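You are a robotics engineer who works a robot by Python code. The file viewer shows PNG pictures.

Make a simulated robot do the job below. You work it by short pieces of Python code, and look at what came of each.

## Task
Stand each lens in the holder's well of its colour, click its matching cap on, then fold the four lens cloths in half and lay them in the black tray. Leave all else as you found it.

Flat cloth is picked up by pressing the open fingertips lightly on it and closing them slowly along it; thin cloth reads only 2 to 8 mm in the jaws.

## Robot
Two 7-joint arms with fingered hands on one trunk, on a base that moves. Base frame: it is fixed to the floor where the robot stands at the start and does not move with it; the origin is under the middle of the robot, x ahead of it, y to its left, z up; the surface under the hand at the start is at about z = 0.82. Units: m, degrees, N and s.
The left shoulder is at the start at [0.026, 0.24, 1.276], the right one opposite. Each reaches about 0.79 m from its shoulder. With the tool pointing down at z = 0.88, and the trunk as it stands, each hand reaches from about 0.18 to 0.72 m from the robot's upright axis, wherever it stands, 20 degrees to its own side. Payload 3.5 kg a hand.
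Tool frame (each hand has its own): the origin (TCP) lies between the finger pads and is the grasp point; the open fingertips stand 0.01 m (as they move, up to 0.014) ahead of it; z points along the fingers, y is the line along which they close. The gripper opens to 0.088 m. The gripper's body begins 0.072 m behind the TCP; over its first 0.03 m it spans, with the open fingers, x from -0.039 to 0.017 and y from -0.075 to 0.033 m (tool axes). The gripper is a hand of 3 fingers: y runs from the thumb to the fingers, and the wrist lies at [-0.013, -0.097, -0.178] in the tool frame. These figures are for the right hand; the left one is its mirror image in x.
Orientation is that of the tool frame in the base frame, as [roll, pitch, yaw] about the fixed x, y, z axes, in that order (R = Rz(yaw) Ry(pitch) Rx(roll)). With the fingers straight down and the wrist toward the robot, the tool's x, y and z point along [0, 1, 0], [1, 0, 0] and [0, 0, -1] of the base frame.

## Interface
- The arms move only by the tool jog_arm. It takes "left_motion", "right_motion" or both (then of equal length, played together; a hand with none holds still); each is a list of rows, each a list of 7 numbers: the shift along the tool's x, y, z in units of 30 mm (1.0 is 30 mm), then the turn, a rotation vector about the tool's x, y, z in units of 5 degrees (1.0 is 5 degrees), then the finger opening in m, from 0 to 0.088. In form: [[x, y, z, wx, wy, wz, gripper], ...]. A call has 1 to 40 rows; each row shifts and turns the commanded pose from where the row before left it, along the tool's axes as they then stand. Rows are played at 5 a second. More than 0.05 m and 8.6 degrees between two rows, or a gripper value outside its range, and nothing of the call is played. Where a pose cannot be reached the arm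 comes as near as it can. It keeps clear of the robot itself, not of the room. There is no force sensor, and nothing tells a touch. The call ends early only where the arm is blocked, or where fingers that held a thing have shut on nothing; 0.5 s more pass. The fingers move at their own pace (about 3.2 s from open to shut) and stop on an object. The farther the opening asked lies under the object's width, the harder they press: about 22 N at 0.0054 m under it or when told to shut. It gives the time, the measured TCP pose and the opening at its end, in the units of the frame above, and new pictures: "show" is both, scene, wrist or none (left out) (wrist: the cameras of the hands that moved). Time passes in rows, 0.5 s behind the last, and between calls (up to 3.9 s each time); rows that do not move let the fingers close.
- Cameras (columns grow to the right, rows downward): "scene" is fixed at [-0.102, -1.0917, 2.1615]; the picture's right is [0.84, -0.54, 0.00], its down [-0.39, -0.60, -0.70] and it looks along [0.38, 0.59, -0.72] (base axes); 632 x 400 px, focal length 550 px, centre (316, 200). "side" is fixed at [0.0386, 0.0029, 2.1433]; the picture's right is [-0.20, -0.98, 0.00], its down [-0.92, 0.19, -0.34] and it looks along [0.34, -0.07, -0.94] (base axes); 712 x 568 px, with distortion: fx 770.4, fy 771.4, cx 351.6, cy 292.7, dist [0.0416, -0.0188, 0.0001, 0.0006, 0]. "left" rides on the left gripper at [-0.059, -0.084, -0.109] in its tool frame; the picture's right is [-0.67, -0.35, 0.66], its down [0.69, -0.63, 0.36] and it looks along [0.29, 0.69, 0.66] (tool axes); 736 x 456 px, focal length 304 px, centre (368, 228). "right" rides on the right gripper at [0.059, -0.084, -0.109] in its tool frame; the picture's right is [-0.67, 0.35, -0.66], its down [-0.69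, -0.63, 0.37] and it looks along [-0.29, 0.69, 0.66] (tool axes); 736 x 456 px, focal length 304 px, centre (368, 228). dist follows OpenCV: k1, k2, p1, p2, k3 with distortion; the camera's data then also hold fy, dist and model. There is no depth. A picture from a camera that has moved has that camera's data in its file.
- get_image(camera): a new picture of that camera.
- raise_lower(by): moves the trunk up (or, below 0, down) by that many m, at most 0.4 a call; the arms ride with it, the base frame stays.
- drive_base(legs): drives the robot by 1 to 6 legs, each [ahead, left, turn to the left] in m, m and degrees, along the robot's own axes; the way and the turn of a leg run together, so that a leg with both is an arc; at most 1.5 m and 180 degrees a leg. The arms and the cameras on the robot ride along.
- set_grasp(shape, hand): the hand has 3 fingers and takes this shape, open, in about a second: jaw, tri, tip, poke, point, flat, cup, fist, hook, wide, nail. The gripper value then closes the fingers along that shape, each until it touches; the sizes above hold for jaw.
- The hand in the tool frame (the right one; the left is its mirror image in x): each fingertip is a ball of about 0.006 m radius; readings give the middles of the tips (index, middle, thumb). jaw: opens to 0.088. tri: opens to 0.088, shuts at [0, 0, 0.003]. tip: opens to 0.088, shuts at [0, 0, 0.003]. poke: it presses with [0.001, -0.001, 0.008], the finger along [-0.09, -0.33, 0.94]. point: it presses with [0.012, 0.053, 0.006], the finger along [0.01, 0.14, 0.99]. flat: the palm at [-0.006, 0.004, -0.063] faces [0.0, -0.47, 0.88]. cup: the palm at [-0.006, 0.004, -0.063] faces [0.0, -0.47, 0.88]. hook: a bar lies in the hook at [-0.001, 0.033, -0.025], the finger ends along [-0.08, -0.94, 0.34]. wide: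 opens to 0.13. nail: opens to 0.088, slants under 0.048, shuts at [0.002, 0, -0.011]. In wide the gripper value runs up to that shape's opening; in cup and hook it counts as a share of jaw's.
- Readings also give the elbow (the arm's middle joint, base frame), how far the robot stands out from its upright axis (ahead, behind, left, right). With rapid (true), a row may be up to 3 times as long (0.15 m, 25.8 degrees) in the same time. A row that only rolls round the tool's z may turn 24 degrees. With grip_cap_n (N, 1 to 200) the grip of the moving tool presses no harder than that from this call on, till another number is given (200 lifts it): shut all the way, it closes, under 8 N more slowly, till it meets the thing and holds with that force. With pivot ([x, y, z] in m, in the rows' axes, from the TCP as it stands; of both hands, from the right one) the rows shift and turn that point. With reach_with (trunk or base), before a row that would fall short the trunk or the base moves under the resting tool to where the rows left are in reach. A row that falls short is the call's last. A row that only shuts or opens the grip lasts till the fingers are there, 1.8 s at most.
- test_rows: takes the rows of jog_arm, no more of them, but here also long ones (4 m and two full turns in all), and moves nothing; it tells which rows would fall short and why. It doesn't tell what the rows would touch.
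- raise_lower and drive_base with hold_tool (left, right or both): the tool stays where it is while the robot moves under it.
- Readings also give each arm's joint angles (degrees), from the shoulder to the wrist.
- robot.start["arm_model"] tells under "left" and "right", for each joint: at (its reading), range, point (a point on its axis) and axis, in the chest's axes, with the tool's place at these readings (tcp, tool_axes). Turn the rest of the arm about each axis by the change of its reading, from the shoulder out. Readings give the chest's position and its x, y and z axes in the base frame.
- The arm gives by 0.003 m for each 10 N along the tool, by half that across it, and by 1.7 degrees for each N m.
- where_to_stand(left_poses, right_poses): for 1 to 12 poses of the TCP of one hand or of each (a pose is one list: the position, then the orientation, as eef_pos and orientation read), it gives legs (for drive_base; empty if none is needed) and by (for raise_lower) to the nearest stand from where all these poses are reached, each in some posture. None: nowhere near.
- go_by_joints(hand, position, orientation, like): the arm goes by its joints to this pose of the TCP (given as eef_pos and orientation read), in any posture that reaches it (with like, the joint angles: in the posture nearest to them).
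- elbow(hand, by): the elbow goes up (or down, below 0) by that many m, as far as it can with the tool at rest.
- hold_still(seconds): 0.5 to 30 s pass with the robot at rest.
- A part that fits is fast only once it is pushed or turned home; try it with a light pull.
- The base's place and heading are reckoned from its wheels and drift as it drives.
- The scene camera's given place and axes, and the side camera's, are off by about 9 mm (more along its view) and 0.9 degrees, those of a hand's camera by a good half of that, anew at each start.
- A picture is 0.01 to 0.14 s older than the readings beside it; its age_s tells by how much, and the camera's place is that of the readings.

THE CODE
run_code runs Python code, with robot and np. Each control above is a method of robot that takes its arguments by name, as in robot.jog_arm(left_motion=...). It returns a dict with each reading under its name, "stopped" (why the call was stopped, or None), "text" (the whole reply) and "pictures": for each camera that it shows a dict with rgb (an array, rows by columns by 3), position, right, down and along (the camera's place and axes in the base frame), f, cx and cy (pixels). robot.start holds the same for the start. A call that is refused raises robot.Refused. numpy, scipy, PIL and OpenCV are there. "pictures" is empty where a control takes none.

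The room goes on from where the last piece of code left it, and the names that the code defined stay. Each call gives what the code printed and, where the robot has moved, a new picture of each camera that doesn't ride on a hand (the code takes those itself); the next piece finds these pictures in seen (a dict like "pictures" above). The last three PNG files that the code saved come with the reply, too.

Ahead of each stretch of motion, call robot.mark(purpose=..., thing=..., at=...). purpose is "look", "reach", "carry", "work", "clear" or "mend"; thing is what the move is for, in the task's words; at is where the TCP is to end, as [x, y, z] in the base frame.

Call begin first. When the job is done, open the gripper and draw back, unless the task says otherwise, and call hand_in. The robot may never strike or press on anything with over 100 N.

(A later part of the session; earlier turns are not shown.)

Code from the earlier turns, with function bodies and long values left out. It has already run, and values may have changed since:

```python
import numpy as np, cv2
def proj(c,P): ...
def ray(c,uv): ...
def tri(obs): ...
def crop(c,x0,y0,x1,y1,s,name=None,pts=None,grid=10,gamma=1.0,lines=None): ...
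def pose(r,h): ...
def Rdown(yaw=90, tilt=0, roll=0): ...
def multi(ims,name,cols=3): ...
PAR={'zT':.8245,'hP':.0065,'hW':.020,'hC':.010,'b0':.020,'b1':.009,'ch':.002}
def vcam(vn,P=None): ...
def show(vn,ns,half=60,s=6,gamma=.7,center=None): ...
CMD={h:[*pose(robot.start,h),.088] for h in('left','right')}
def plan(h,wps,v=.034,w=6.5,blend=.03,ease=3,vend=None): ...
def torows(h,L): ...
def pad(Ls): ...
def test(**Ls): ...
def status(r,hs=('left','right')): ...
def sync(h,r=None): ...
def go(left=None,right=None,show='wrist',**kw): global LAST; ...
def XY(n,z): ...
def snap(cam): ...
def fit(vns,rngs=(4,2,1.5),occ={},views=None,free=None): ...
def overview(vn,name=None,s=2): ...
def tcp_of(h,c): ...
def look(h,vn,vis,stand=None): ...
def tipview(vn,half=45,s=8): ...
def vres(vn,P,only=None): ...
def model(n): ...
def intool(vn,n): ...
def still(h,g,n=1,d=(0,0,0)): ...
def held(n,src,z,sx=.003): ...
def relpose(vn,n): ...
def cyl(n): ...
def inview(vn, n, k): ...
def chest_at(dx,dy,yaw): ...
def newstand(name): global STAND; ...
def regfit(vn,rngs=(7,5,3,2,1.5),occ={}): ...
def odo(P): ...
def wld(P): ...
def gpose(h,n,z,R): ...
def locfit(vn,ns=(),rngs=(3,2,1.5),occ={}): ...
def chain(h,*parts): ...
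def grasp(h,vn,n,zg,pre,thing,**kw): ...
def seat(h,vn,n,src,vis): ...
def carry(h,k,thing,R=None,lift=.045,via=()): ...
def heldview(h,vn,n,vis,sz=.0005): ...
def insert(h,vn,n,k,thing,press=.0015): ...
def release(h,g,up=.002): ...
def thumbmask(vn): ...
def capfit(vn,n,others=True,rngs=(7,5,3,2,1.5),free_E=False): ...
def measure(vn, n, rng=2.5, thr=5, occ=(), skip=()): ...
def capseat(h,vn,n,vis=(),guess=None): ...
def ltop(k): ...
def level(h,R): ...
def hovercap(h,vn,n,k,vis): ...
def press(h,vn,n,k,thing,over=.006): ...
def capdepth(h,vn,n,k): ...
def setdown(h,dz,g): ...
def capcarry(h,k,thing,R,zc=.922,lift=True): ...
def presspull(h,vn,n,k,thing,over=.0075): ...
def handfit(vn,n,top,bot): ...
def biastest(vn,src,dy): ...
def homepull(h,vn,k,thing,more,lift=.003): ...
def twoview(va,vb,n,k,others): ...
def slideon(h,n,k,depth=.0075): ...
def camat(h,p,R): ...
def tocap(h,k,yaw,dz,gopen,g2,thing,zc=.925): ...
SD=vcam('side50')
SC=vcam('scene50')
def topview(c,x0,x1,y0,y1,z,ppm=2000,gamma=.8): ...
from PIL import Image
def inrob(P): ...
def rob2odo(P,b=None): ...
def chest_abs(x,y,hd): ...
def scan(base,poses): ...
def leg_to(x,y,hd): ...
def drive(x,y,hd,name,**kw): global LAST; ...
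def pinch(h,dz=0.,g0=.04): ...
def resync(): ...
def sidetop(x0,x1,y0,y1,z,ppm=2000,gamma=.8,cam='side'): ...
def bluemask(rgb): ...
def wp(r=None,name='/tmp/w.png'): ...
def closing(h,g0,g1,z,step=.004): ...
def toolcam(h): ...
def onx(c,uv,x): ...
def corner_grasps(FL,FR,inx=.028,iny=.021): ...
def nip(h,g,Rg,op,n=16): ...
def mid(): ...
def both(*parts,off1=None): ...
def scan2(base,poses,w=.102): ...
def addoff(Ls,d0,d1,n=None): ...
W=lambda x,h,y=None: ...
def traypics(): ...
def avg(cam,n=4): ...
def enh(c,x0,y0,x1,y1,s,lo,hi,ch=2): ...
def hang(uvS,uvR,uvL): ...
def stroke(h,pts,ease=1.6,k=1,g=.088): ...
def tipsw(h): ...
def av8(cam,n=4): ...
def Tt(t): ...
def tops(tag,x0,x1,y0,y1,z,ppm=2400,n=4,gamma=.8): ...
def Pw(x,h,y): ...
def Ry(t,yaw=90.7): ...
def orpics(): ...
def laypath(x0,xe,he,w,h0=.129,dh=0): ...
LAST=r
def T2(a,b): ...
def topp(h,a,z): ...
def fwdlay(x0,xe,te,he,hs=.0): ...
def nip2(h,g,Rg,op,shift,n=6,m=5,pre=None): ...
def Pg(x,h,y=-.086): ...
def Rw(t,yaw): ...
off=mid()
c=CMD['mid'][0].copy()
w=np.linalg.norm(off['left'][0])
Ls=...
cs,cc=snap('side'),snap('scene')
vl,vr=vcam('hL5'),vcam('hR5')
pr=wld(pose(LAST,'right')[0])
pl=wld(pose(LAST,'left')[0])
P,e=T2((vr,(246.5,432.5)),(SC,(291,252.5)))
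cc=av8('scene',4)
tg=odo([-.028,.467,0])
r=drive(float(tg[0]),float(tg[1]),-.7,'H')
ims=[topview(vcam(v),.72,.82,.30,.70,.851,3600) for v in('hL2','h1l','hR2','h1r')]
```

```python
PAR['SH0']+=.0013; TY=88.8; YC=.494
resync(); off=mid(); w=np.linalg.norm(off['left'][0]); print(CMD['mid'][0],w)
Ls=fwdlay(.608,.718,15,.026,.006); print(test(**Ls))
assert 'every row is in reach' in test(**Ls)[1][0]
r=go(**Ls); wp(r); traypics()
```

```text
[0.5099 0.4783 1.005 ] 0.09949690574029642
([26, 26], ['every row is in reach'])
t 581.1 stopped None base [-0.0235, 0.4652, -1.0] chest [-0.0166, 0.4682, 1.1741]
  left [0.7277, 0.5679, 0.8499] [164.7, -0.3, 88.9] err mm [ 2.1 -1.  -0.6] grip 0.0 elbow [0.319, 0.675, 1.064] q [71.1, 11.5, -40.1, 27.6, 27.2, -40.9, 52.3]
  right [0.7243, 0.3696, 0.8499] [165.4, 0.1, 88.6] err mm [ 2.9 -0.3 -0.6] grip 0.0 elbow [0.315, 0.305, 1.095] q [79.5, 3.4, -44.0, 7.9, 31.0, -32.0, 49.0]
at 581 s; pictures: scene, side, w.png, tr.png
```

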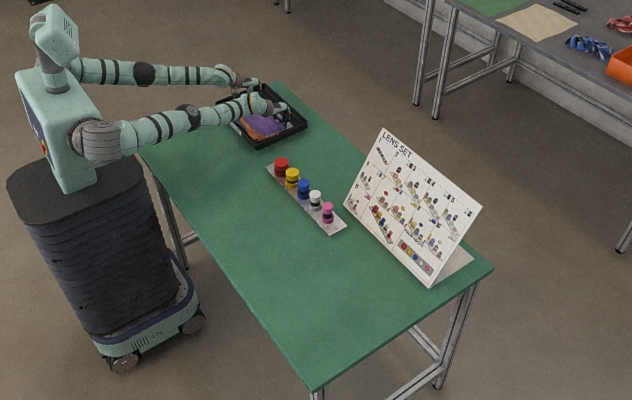

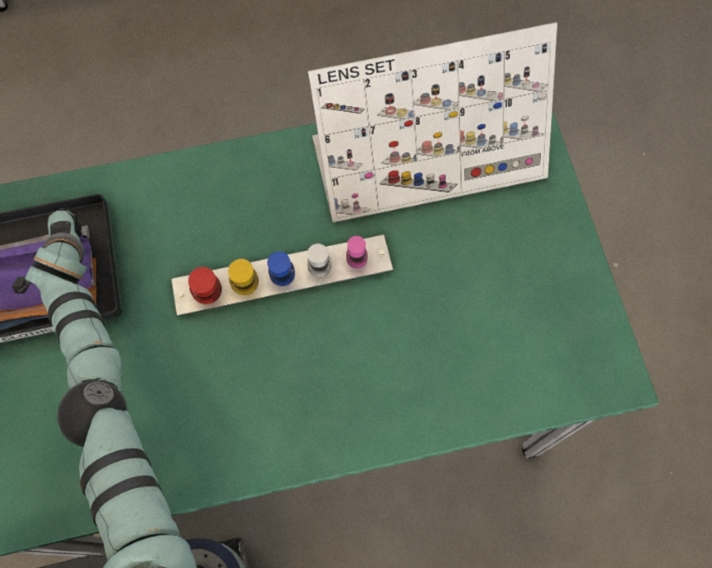

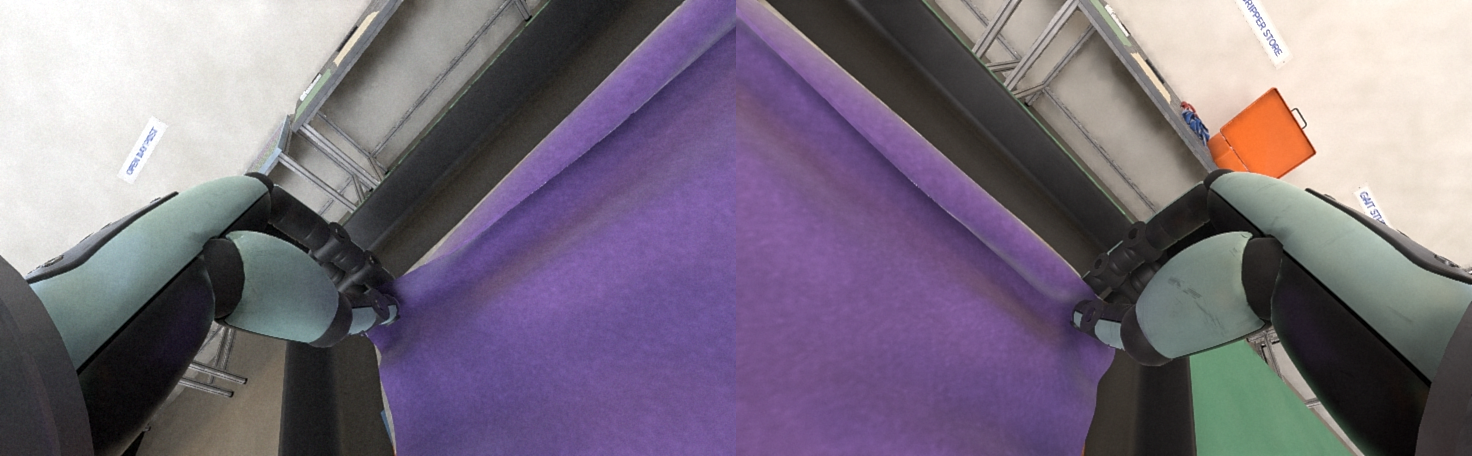

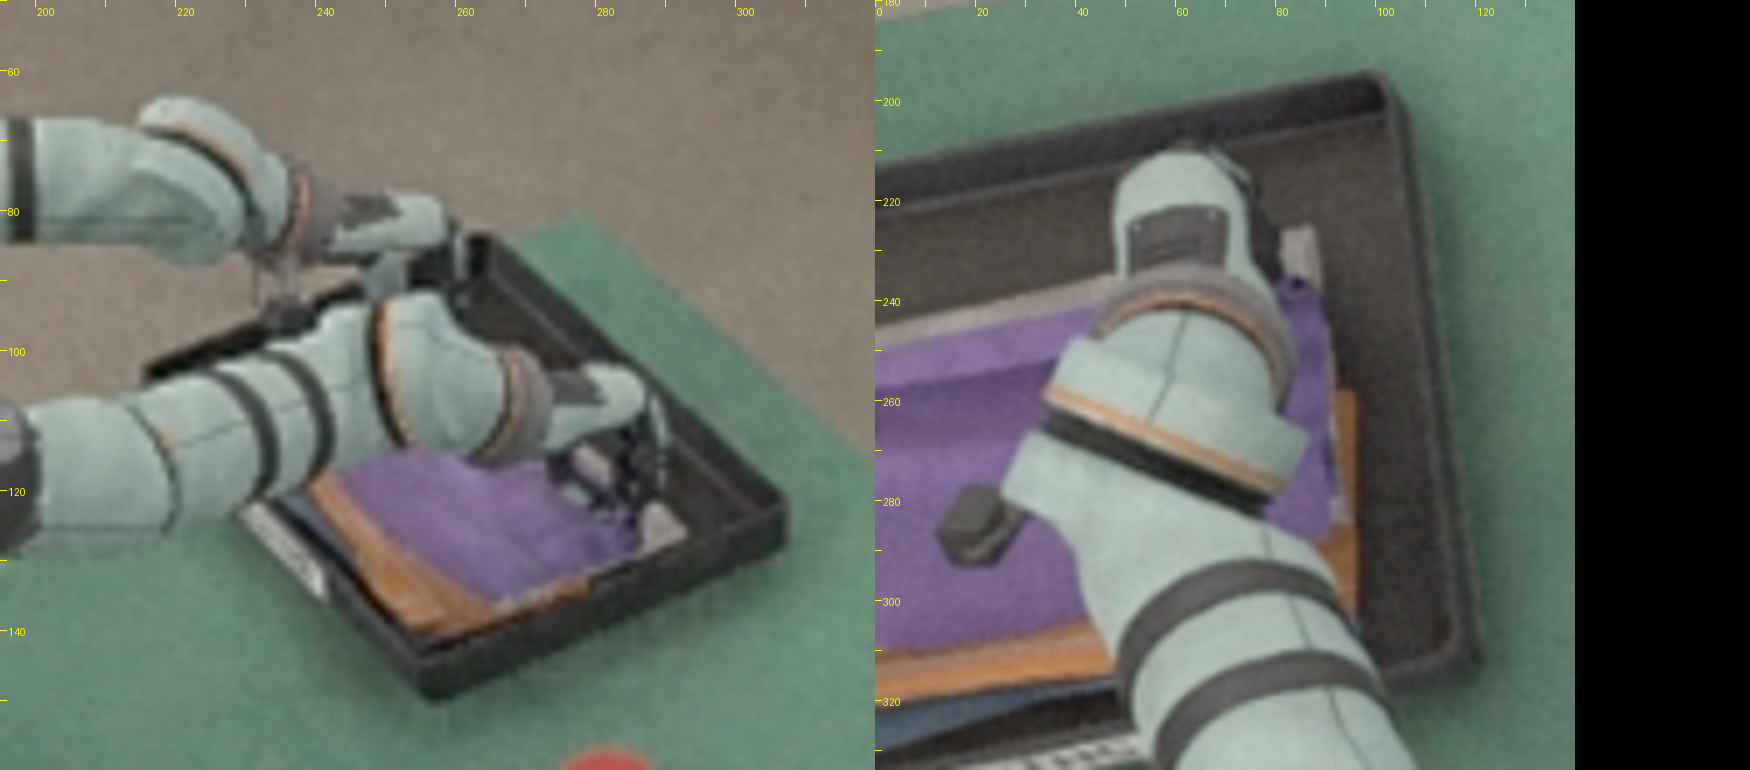

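```python
import inspect
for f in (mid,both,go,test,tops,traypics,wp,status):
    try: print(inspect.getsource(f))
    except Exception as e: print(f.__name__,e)
print(CMD)
status()
```

```text
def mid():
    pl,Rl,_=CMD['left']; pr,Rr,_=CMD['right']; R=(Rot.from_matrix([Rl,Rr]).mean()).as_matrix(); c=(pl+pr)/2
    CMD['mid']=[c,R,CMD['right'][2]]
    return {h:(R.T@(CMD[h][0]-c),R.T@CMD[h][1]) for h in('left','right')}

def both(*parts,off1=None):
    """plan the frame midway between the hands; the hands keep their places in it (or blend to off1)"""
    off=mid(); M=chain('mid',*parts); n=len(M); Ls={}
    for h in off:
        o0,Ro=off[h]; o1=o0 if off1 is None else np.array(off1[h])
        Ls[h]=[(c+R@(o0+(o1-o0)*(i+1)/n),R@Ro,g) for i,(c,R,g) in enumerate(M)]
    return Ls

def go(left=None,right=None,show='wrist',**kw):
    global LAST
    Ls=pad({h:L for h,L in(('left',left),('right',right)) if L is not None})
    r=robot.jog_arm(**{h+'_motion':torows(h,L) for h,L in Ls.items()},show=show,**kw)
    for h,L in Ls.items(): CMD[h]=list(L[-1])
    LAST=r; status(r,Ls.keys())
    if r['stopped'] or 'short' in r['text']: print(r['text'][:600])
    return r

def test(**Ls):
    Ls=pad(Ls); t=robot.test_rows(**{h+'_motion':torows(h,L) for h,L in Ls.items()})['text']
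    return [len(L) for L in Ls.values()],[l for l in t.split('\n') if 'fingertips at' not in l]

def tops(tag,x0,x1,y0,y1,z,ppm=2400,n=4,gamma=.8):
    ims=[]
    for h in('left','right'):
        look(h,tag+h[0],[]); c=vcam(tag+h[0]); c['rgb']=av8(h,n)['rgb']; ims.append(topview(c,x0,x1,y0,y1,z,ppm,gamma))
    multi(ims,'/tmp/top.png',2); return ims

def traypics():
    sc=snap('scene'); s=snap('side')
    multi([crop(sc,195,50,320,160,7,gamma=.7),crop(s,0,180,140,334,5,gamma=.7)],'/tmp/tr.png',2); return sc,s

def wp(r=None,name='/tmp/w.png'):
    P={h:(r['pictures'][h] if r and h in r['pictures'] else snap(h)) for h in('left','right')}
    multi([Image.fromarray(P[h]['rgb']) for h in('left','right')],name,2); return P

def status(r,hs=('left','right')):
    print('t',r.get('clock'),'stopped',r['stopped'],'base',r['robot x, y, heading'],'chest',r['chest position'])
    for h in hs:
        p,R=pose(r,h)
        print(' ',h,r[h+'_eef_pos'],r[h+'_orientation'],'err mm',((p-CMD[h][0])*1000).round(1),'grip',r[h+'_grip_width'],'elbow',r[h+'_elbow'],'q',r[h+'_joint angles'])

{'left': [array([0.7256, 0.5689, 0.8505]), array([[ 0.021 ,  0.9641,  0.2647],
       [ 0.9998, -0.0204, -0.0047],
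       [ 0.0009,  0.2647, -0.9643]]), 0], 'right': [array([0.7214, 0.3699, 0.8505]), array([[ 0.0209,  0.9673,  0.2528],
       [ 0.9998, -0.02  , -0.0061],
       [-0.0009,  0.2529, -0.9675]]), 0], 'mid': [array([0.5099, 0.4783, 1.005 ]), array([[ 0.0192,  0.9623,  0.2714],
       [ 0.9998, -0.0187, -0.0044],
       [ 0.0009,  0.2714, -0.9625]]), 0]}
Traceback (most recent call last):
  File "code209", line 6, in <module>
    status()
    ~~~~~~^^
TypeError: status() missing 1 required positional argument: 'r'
at 581 s; pictures: none, as the robot has not moved
```

```python
mid(); c=CMD['mid'][0].copy(); R=CMD['mid'][1]
Ls=both([(c+[0,0,.0005],R,.008),(c+[0,0,.0015],R,.016),(c+[0,0,.003],R,.022),(c+[0,0,.005],R,.024)],([(c+[0,0,.03],None,.028,.008),(c+[-.03,0,.07],Tt(12),.04,.02),(np.array([.587,.474,.945]),Tt(0),.054,.028)],dict(ease=2)))
t=test(**Ls); print(t)
for l in Ls['left']: print(l[0].round(4),round(l[2],4))
```

```text
([16, 16], ['every row is in reach'])
[0.7256 0.5689 0.851 ] 0.008
[0.7256 0.5689 0.852 ] 0.016
[0.7256 0.5689 0.8535] 0.022
[0.7256 0.5689 0.8555] 0.024
[0.7256 0.5689 0.8573] 0.0243
[0.7256 0.5689 0.8627] 0.0252
[0.7256 0.5689 0.8704] 0.0264
[0.7242 0.5689 0.879 ] 0.028
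[0.7174 0.5689 0.8912] 0.0312
[0.7062 0.5689 0.9063] 0.0358
[0.6902 0.5692 0.9189] 0.04
[0.6673 0.5701 0.927 ] 0.0437
[0.6411 0.5712 0.933 ] 0.0472
[0.6149 0.5724 0.9391] 0.0506
[0.5957 0.5732 0.9435] 0.0531
[0.5891 0.5735 0.945 ] 0.054
at 581 s; pictures: scene, side
```

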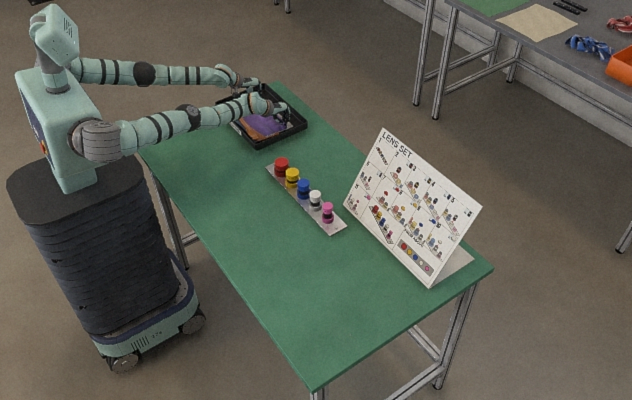

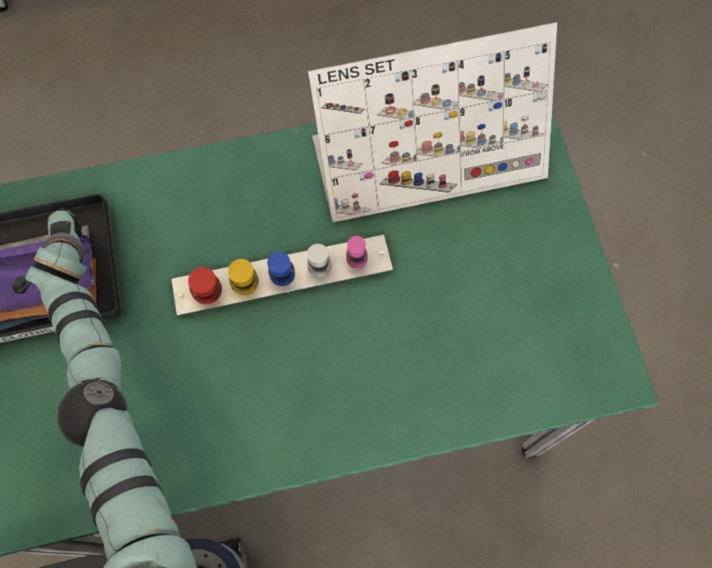

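```python
robot.mark(purpose='clear',thing='purple lens cloth',at=[.587,.474,.945])
r=go(**Ls); wp(r); traypics(); tops('p9',.54,.79,.33,.66,.838,n=1);
```

```text
t 586.3 stopped None base [-0.0235, 0.4652, -1.0] chest [-0.0176, 0.4681, 1.1752]
  left [0.5889, 0.5726, 0.9448] [179.5, -0.1, 89.0] err mm [-0.2 -0.9 -0.2] grip 0.0529 elbow [0.287, 0.76, 1.014] q [55.8, 22.8, -27.0, 86.8, 54.7, -107.0, 72.7]
  right [0.5851, 0.3753, 0.9452] [-179.8, 0.1, 89.0] err mm [0.2 0.8 0.2] grip 0.0529 elbow [0.289, 0.179, 1.027] q [59.7, 21.6, -32.1, 84.0, 56.1, -106.9, 77.6]
p9l tcp [0.589  0.5726 0.9447] minus cmd mm [-0.  -0.9 -0.3] deg [ 0.04 -0.14  0.2 ]
p9r tcp [0.5851 0.375  0.9453] minus cmd mm [0.2 0.4 0.3] deg [-0.04 -0.08  0.19]
at 586 s; pictures: scene, side, w.png, tr.png, top.png
```

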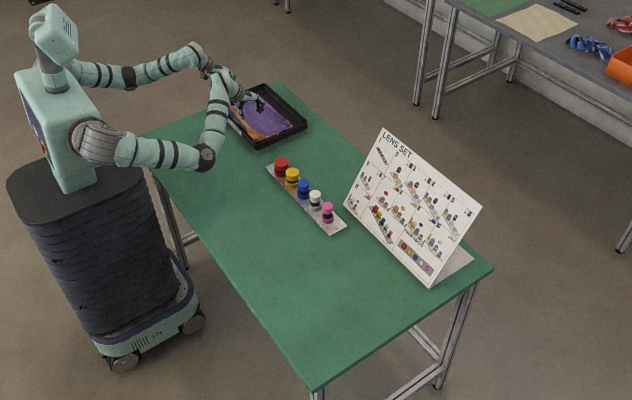

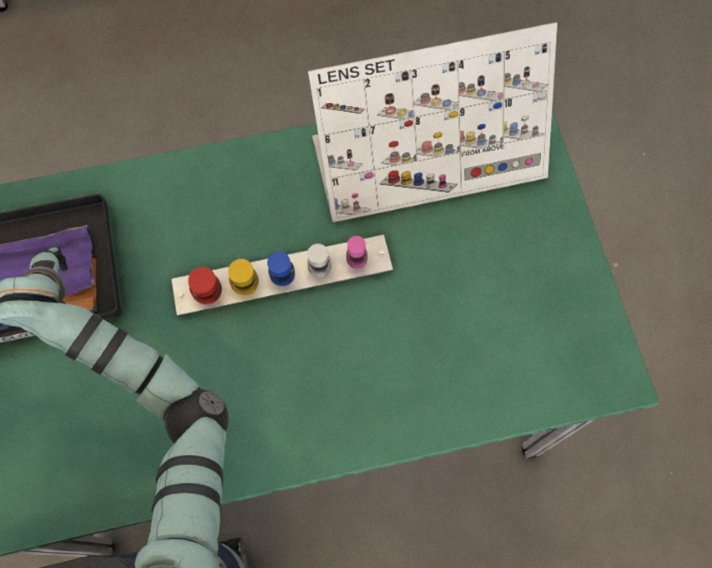

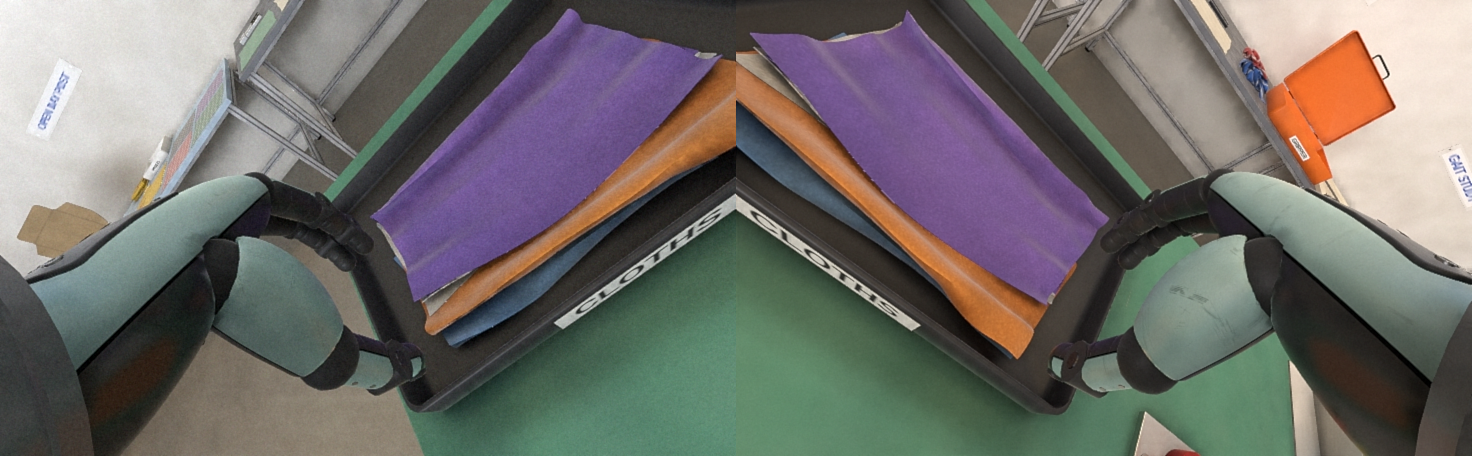

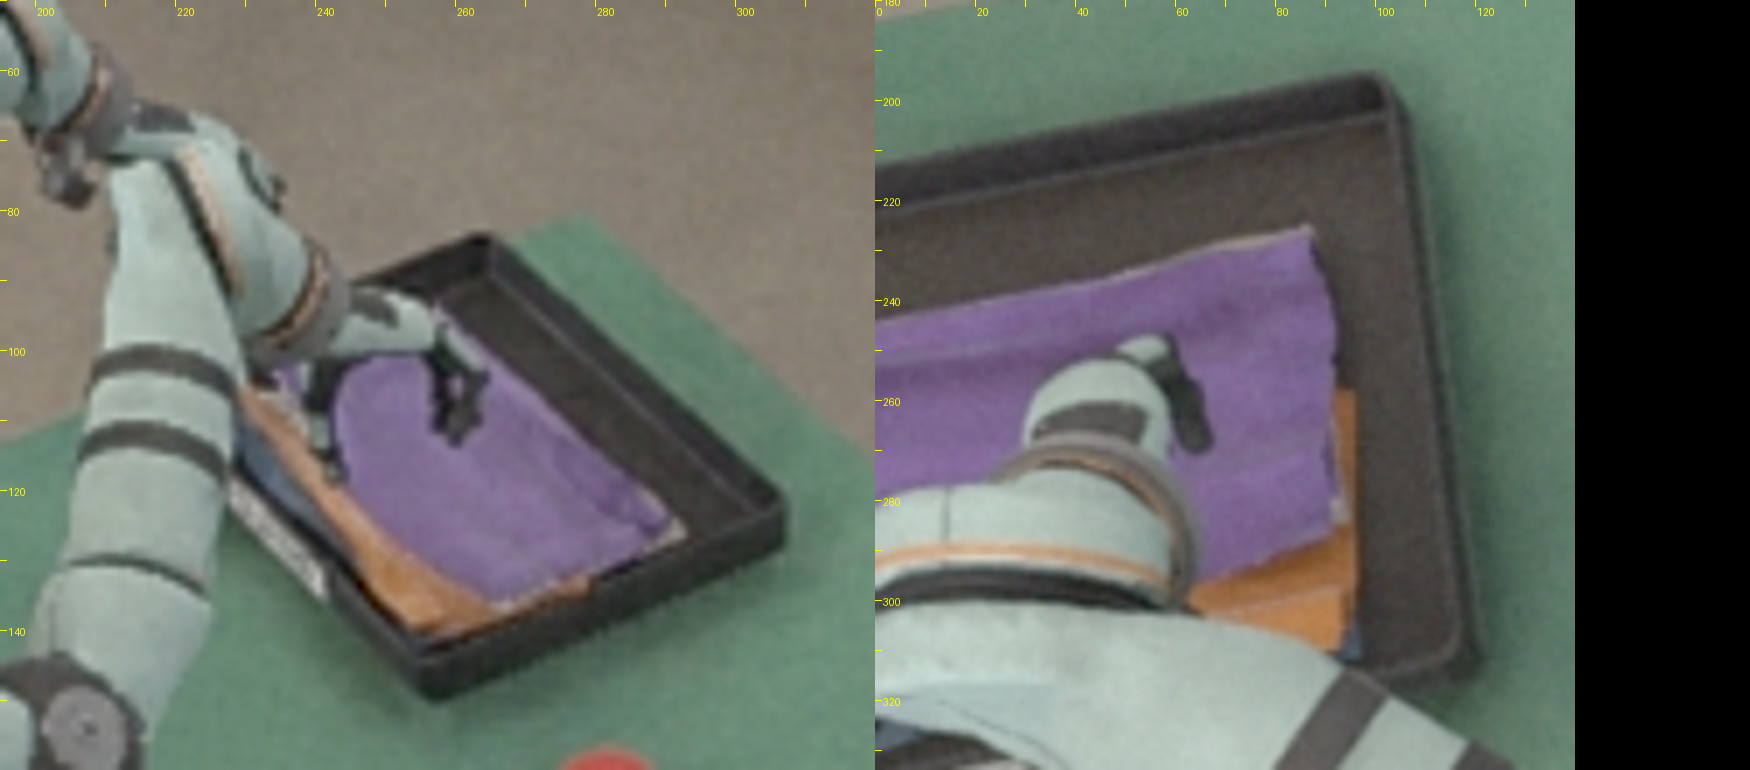

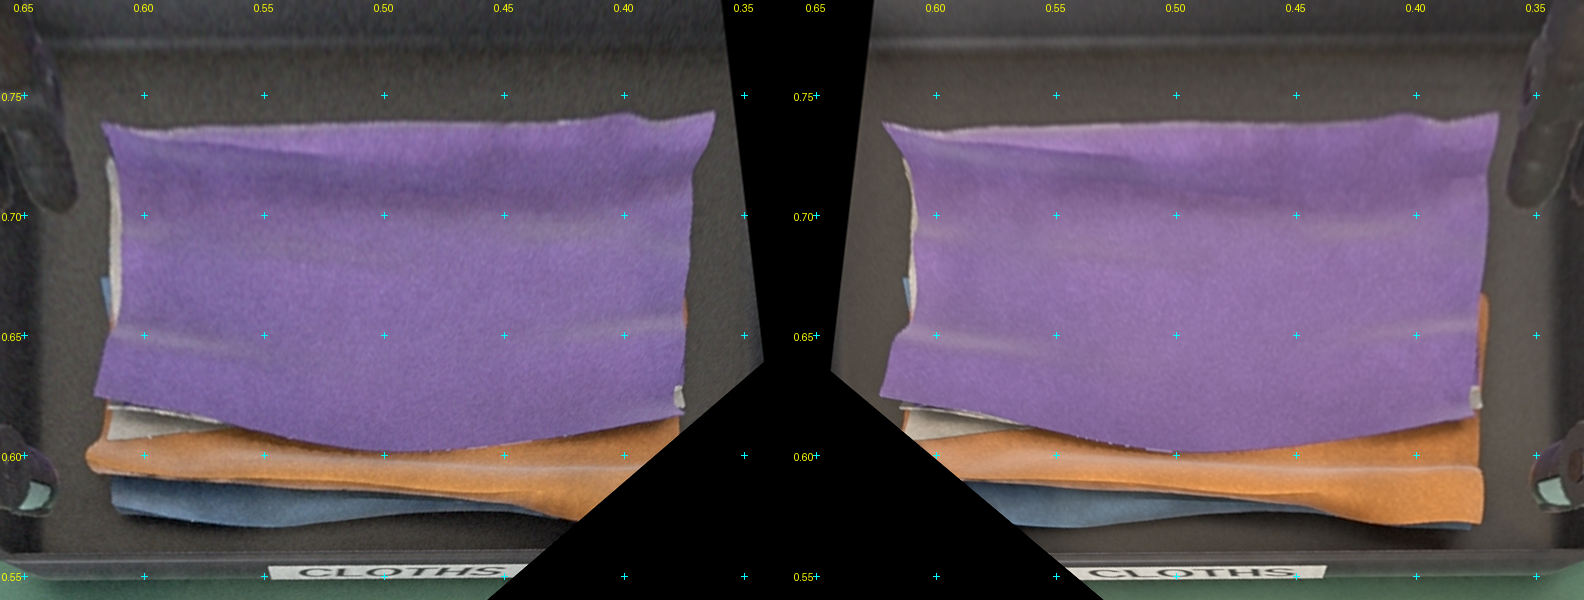

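```python
L8=av8('left',8); R8=av8('right',8)
multi([crop(L8,360,195,480,355,5,gamma=.8),crop(L8,540,0,736,120,4,gamma=.8),crop(R8,0,0,200,120,4,gamma=.8),crop(R8,260,195,390,365,5,gamma=.8)],'/tmp/c.png',2)
```

```text
at 586 s; pictures: c.png
```

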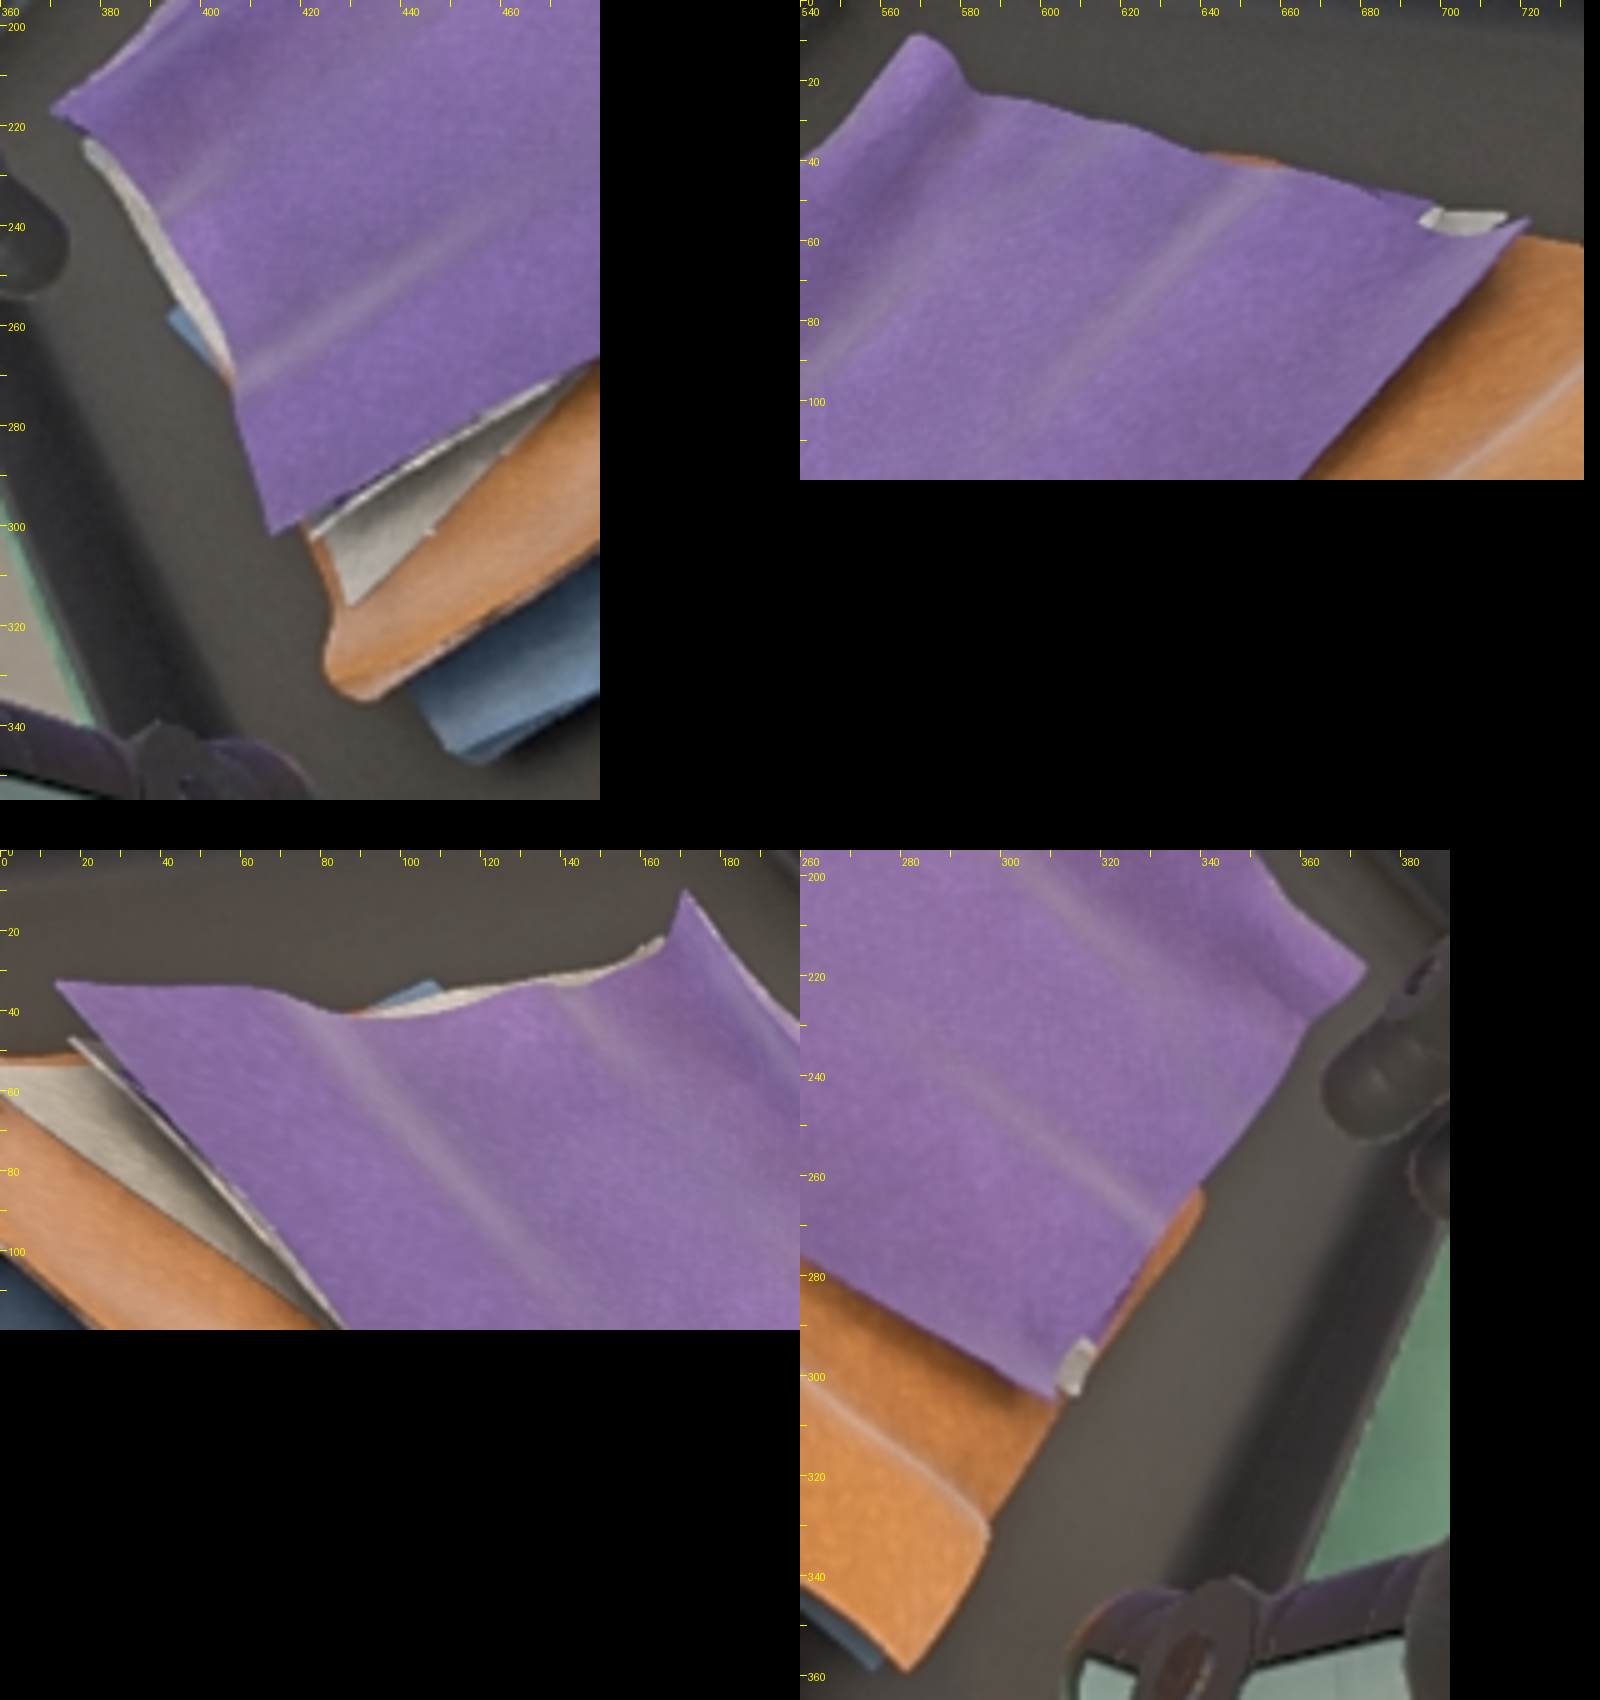

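```python
cl=vcam('p9l'); cr=vcam('p9r')
pts={'foldL':((370,217),(171,10)),'foldR':((570,8.5),(373,218)),'freeL':((414.3,302),(14,33)),'freeR':((722,55),(311,305)),'whiteL':((422,302.5),(17,47)),'whiteR':((716,53),(315,304)),'blueL':((394,258),(108,33))}
Q={}
for k,(a,b) in pts.items():
    Q[k]=tri([(cl,a),(cr,b)]); print(k,Q[k].round(4),(proj(cl,Q[k])-a).round(1),(proj(cr,Q[k])-b).round(1))
print(np.linalg.norm(Q['foldL']-Q['freeL']),np.linalg.norm(Q['foldR']-Q['freeR']),np.linalg.norm(Q['freeL']-Q['freeR']),np.linalg.norm(Q['foldL']-Q['foldR']))
sc=av8('scene',8); sd=av8('side',8)
multi([crop(sc,225,75,315,155,9,gamma=.7),crop(sd,20,210,120,320,8,gamma=.7)],'/tmp/c2.png',2)
```

```text
foldL [0.7253 0.6129 0.8502] [[-0. -0.]] [[-0.  0.]]
foldR [0.7287 0.3718 0.8503] [[-0.3 -0.3]] [[-0.2  0.2]]
freeL [0.6216 0.6184 0.8446] [[-0.  -0.1]] [[-0.1  0.1]]
freeR [0.6172 0.3758 0.8388] [[0.2 0.1]] [[ 0.1 -0.1]]
whiteL [0.6199 0.6151 0.8385] [[0.2 0.2]] [[ 0.4 -0.3]]
whiteR [0.6238 0.3709 0.8327] [[0.7 0.3]] [[ 0.3 -0.4]]
blueL [0.6823 0.6213 0.8278] [[0.1 0.1]] [[ 0.2 -0.2]]
0.1039347292488479 0.11212424482648338 0.2427297213802548 0.24120586305559286
at 586 s; pictures: c2.png
```

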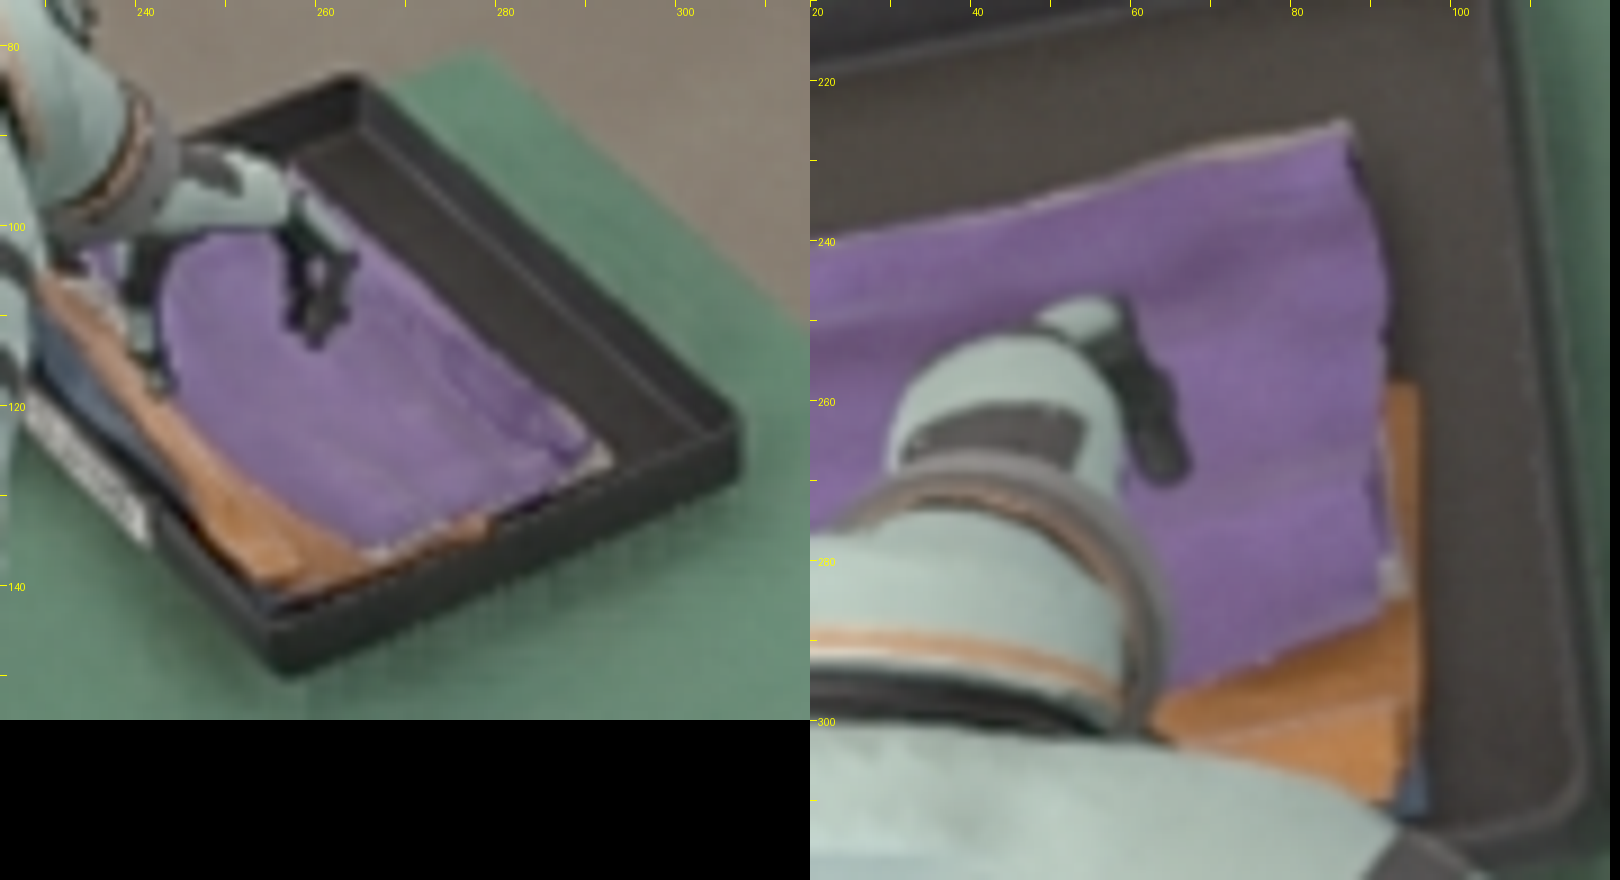

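```python
mid(); c=CMD['mid'][0].copy(); R=CMD['mid'][1]
off=mid(); print(off)
o1={h:off[h][0]*1.5 for h in off}
Ls=both(([(np.array([.43,.475,1.0]),Tt(0),.088,.025)],dict(ease=2)),off1=o1)
t=test(**Ls); print(t)
for h in Ls: print(h,[ (l[0].round(3).tolist(),round(l[2],3)) for l in Ls[h]])
```

```text
{'left': (array([ 0.0995,  0.    , -0.    ]), array([[ 1.    , -0.0002,  0.0008],
       [ 0.0002,  1.    ,  0.0061],
       [-0.0008, -0.0061,  1.    ]])), 'right': (array([-0.0995, -0.    ,  0.    ]), array([[ 1.    ,  0.0002, -0.0008],
       [-0.0002,  1.    , -0.0061],
       [ 0.0008,  0.0061,  1.    ]]))}
([9, 9], ['every row is in reach'])
left [([0.584, 0.579, 0.947], 0.055), ([0.568, 0.585, 0.952], 0.059), ([0.546, 0.59, 0.96], 0.064), ([0.523, 0.596, 0.968], 0.068), ([0.5, 0.602, 0.976], 0.073), ([0.478, 0.607, 0.984], 0.078), ([0.455, 0.613, 0.992], 0.083), ([0.439, 0.619, 0.998], 0.087), ([0.433, 0.624, 1.0], 0.088)]
right [([0.58, 0.369, 0.947], 0.055), ([0.563, 0.364, 0.952], 0.059), ([0.541, 0.358, 0.96], 0.064), ([0.518, 0.353, 0.968], 0.068), ([0.495, 0.347, 0.976], 0.073), ([0.472, 0.342, 0.984], 0.078), ([0.449, 0.337, 0.992], 0.083), ([0.433, 0.331, 0.998], 0.087), ([0.427, 0.326, 1.0], 0.088)]
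at 586 s; pictures: scene, side
```

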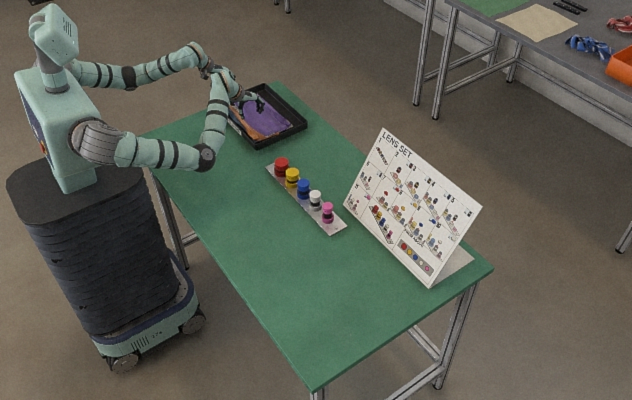

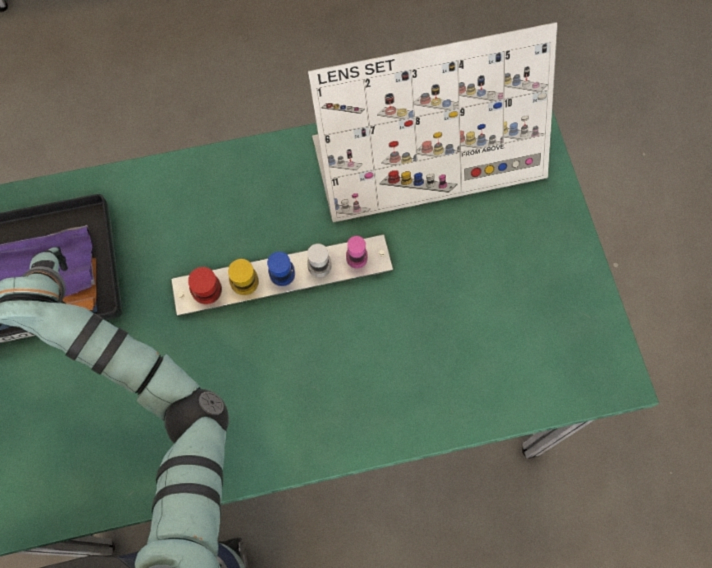

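```python
robot.mark(purpose='clear',thing='lens cloths in the black tray',at=[.43,.475,1.0])
r=go(**Ls); wp(r)
S0=robot.start['pictures']
sc=av8('scene',4); sd=av8('side',4)
multi([Image.fromarray(S0['scene']['rgb']),Image.fromarray(sc['rgb']),Image.fromarray(S0['side']['rgb']),Image.fromarray(sd['rgb'])],'/tmp/cmp.png',2)
multi([crop(sc,255,145,355,240,8,gamma=.8),crop(sd,160,220,400,325,4,gamma=.8),crop(sc,215,70,320,160,8,gamma=.7),crop(sd,0,185,140,345,5,gamma=.7)],'/tmp/c3.png',2)
```

```text
t 588.4 stopped None base [-0.0235, 0.4652, -1.0] chest [-0.0187, 0.4682, 1.175]
  left [0.4324, 0.6234, 0.9996] [179.4, -0.1, 89.0] err mm [-0.7 -0.8 -0.4] grip 0.0833 elbow [0.243, 0.855, 1.013] q [45.8, 39.8, -25.1, 129.7, 89.3, -142.3, 110.1]
  right [0.4266, 0.3259, 0.9998] [-179.9, 0.1, 88.9] err mm [-0.3  0.1 -0.2] grip 0.0818 elbow [0.25, 0.084, 1.028] q [51.1, 39.3, -31.5, 128.2, 91.2, -143.2, 117.0]
at 595 s; pictures: scene, side, w.png, cmp.png, c3.png
```

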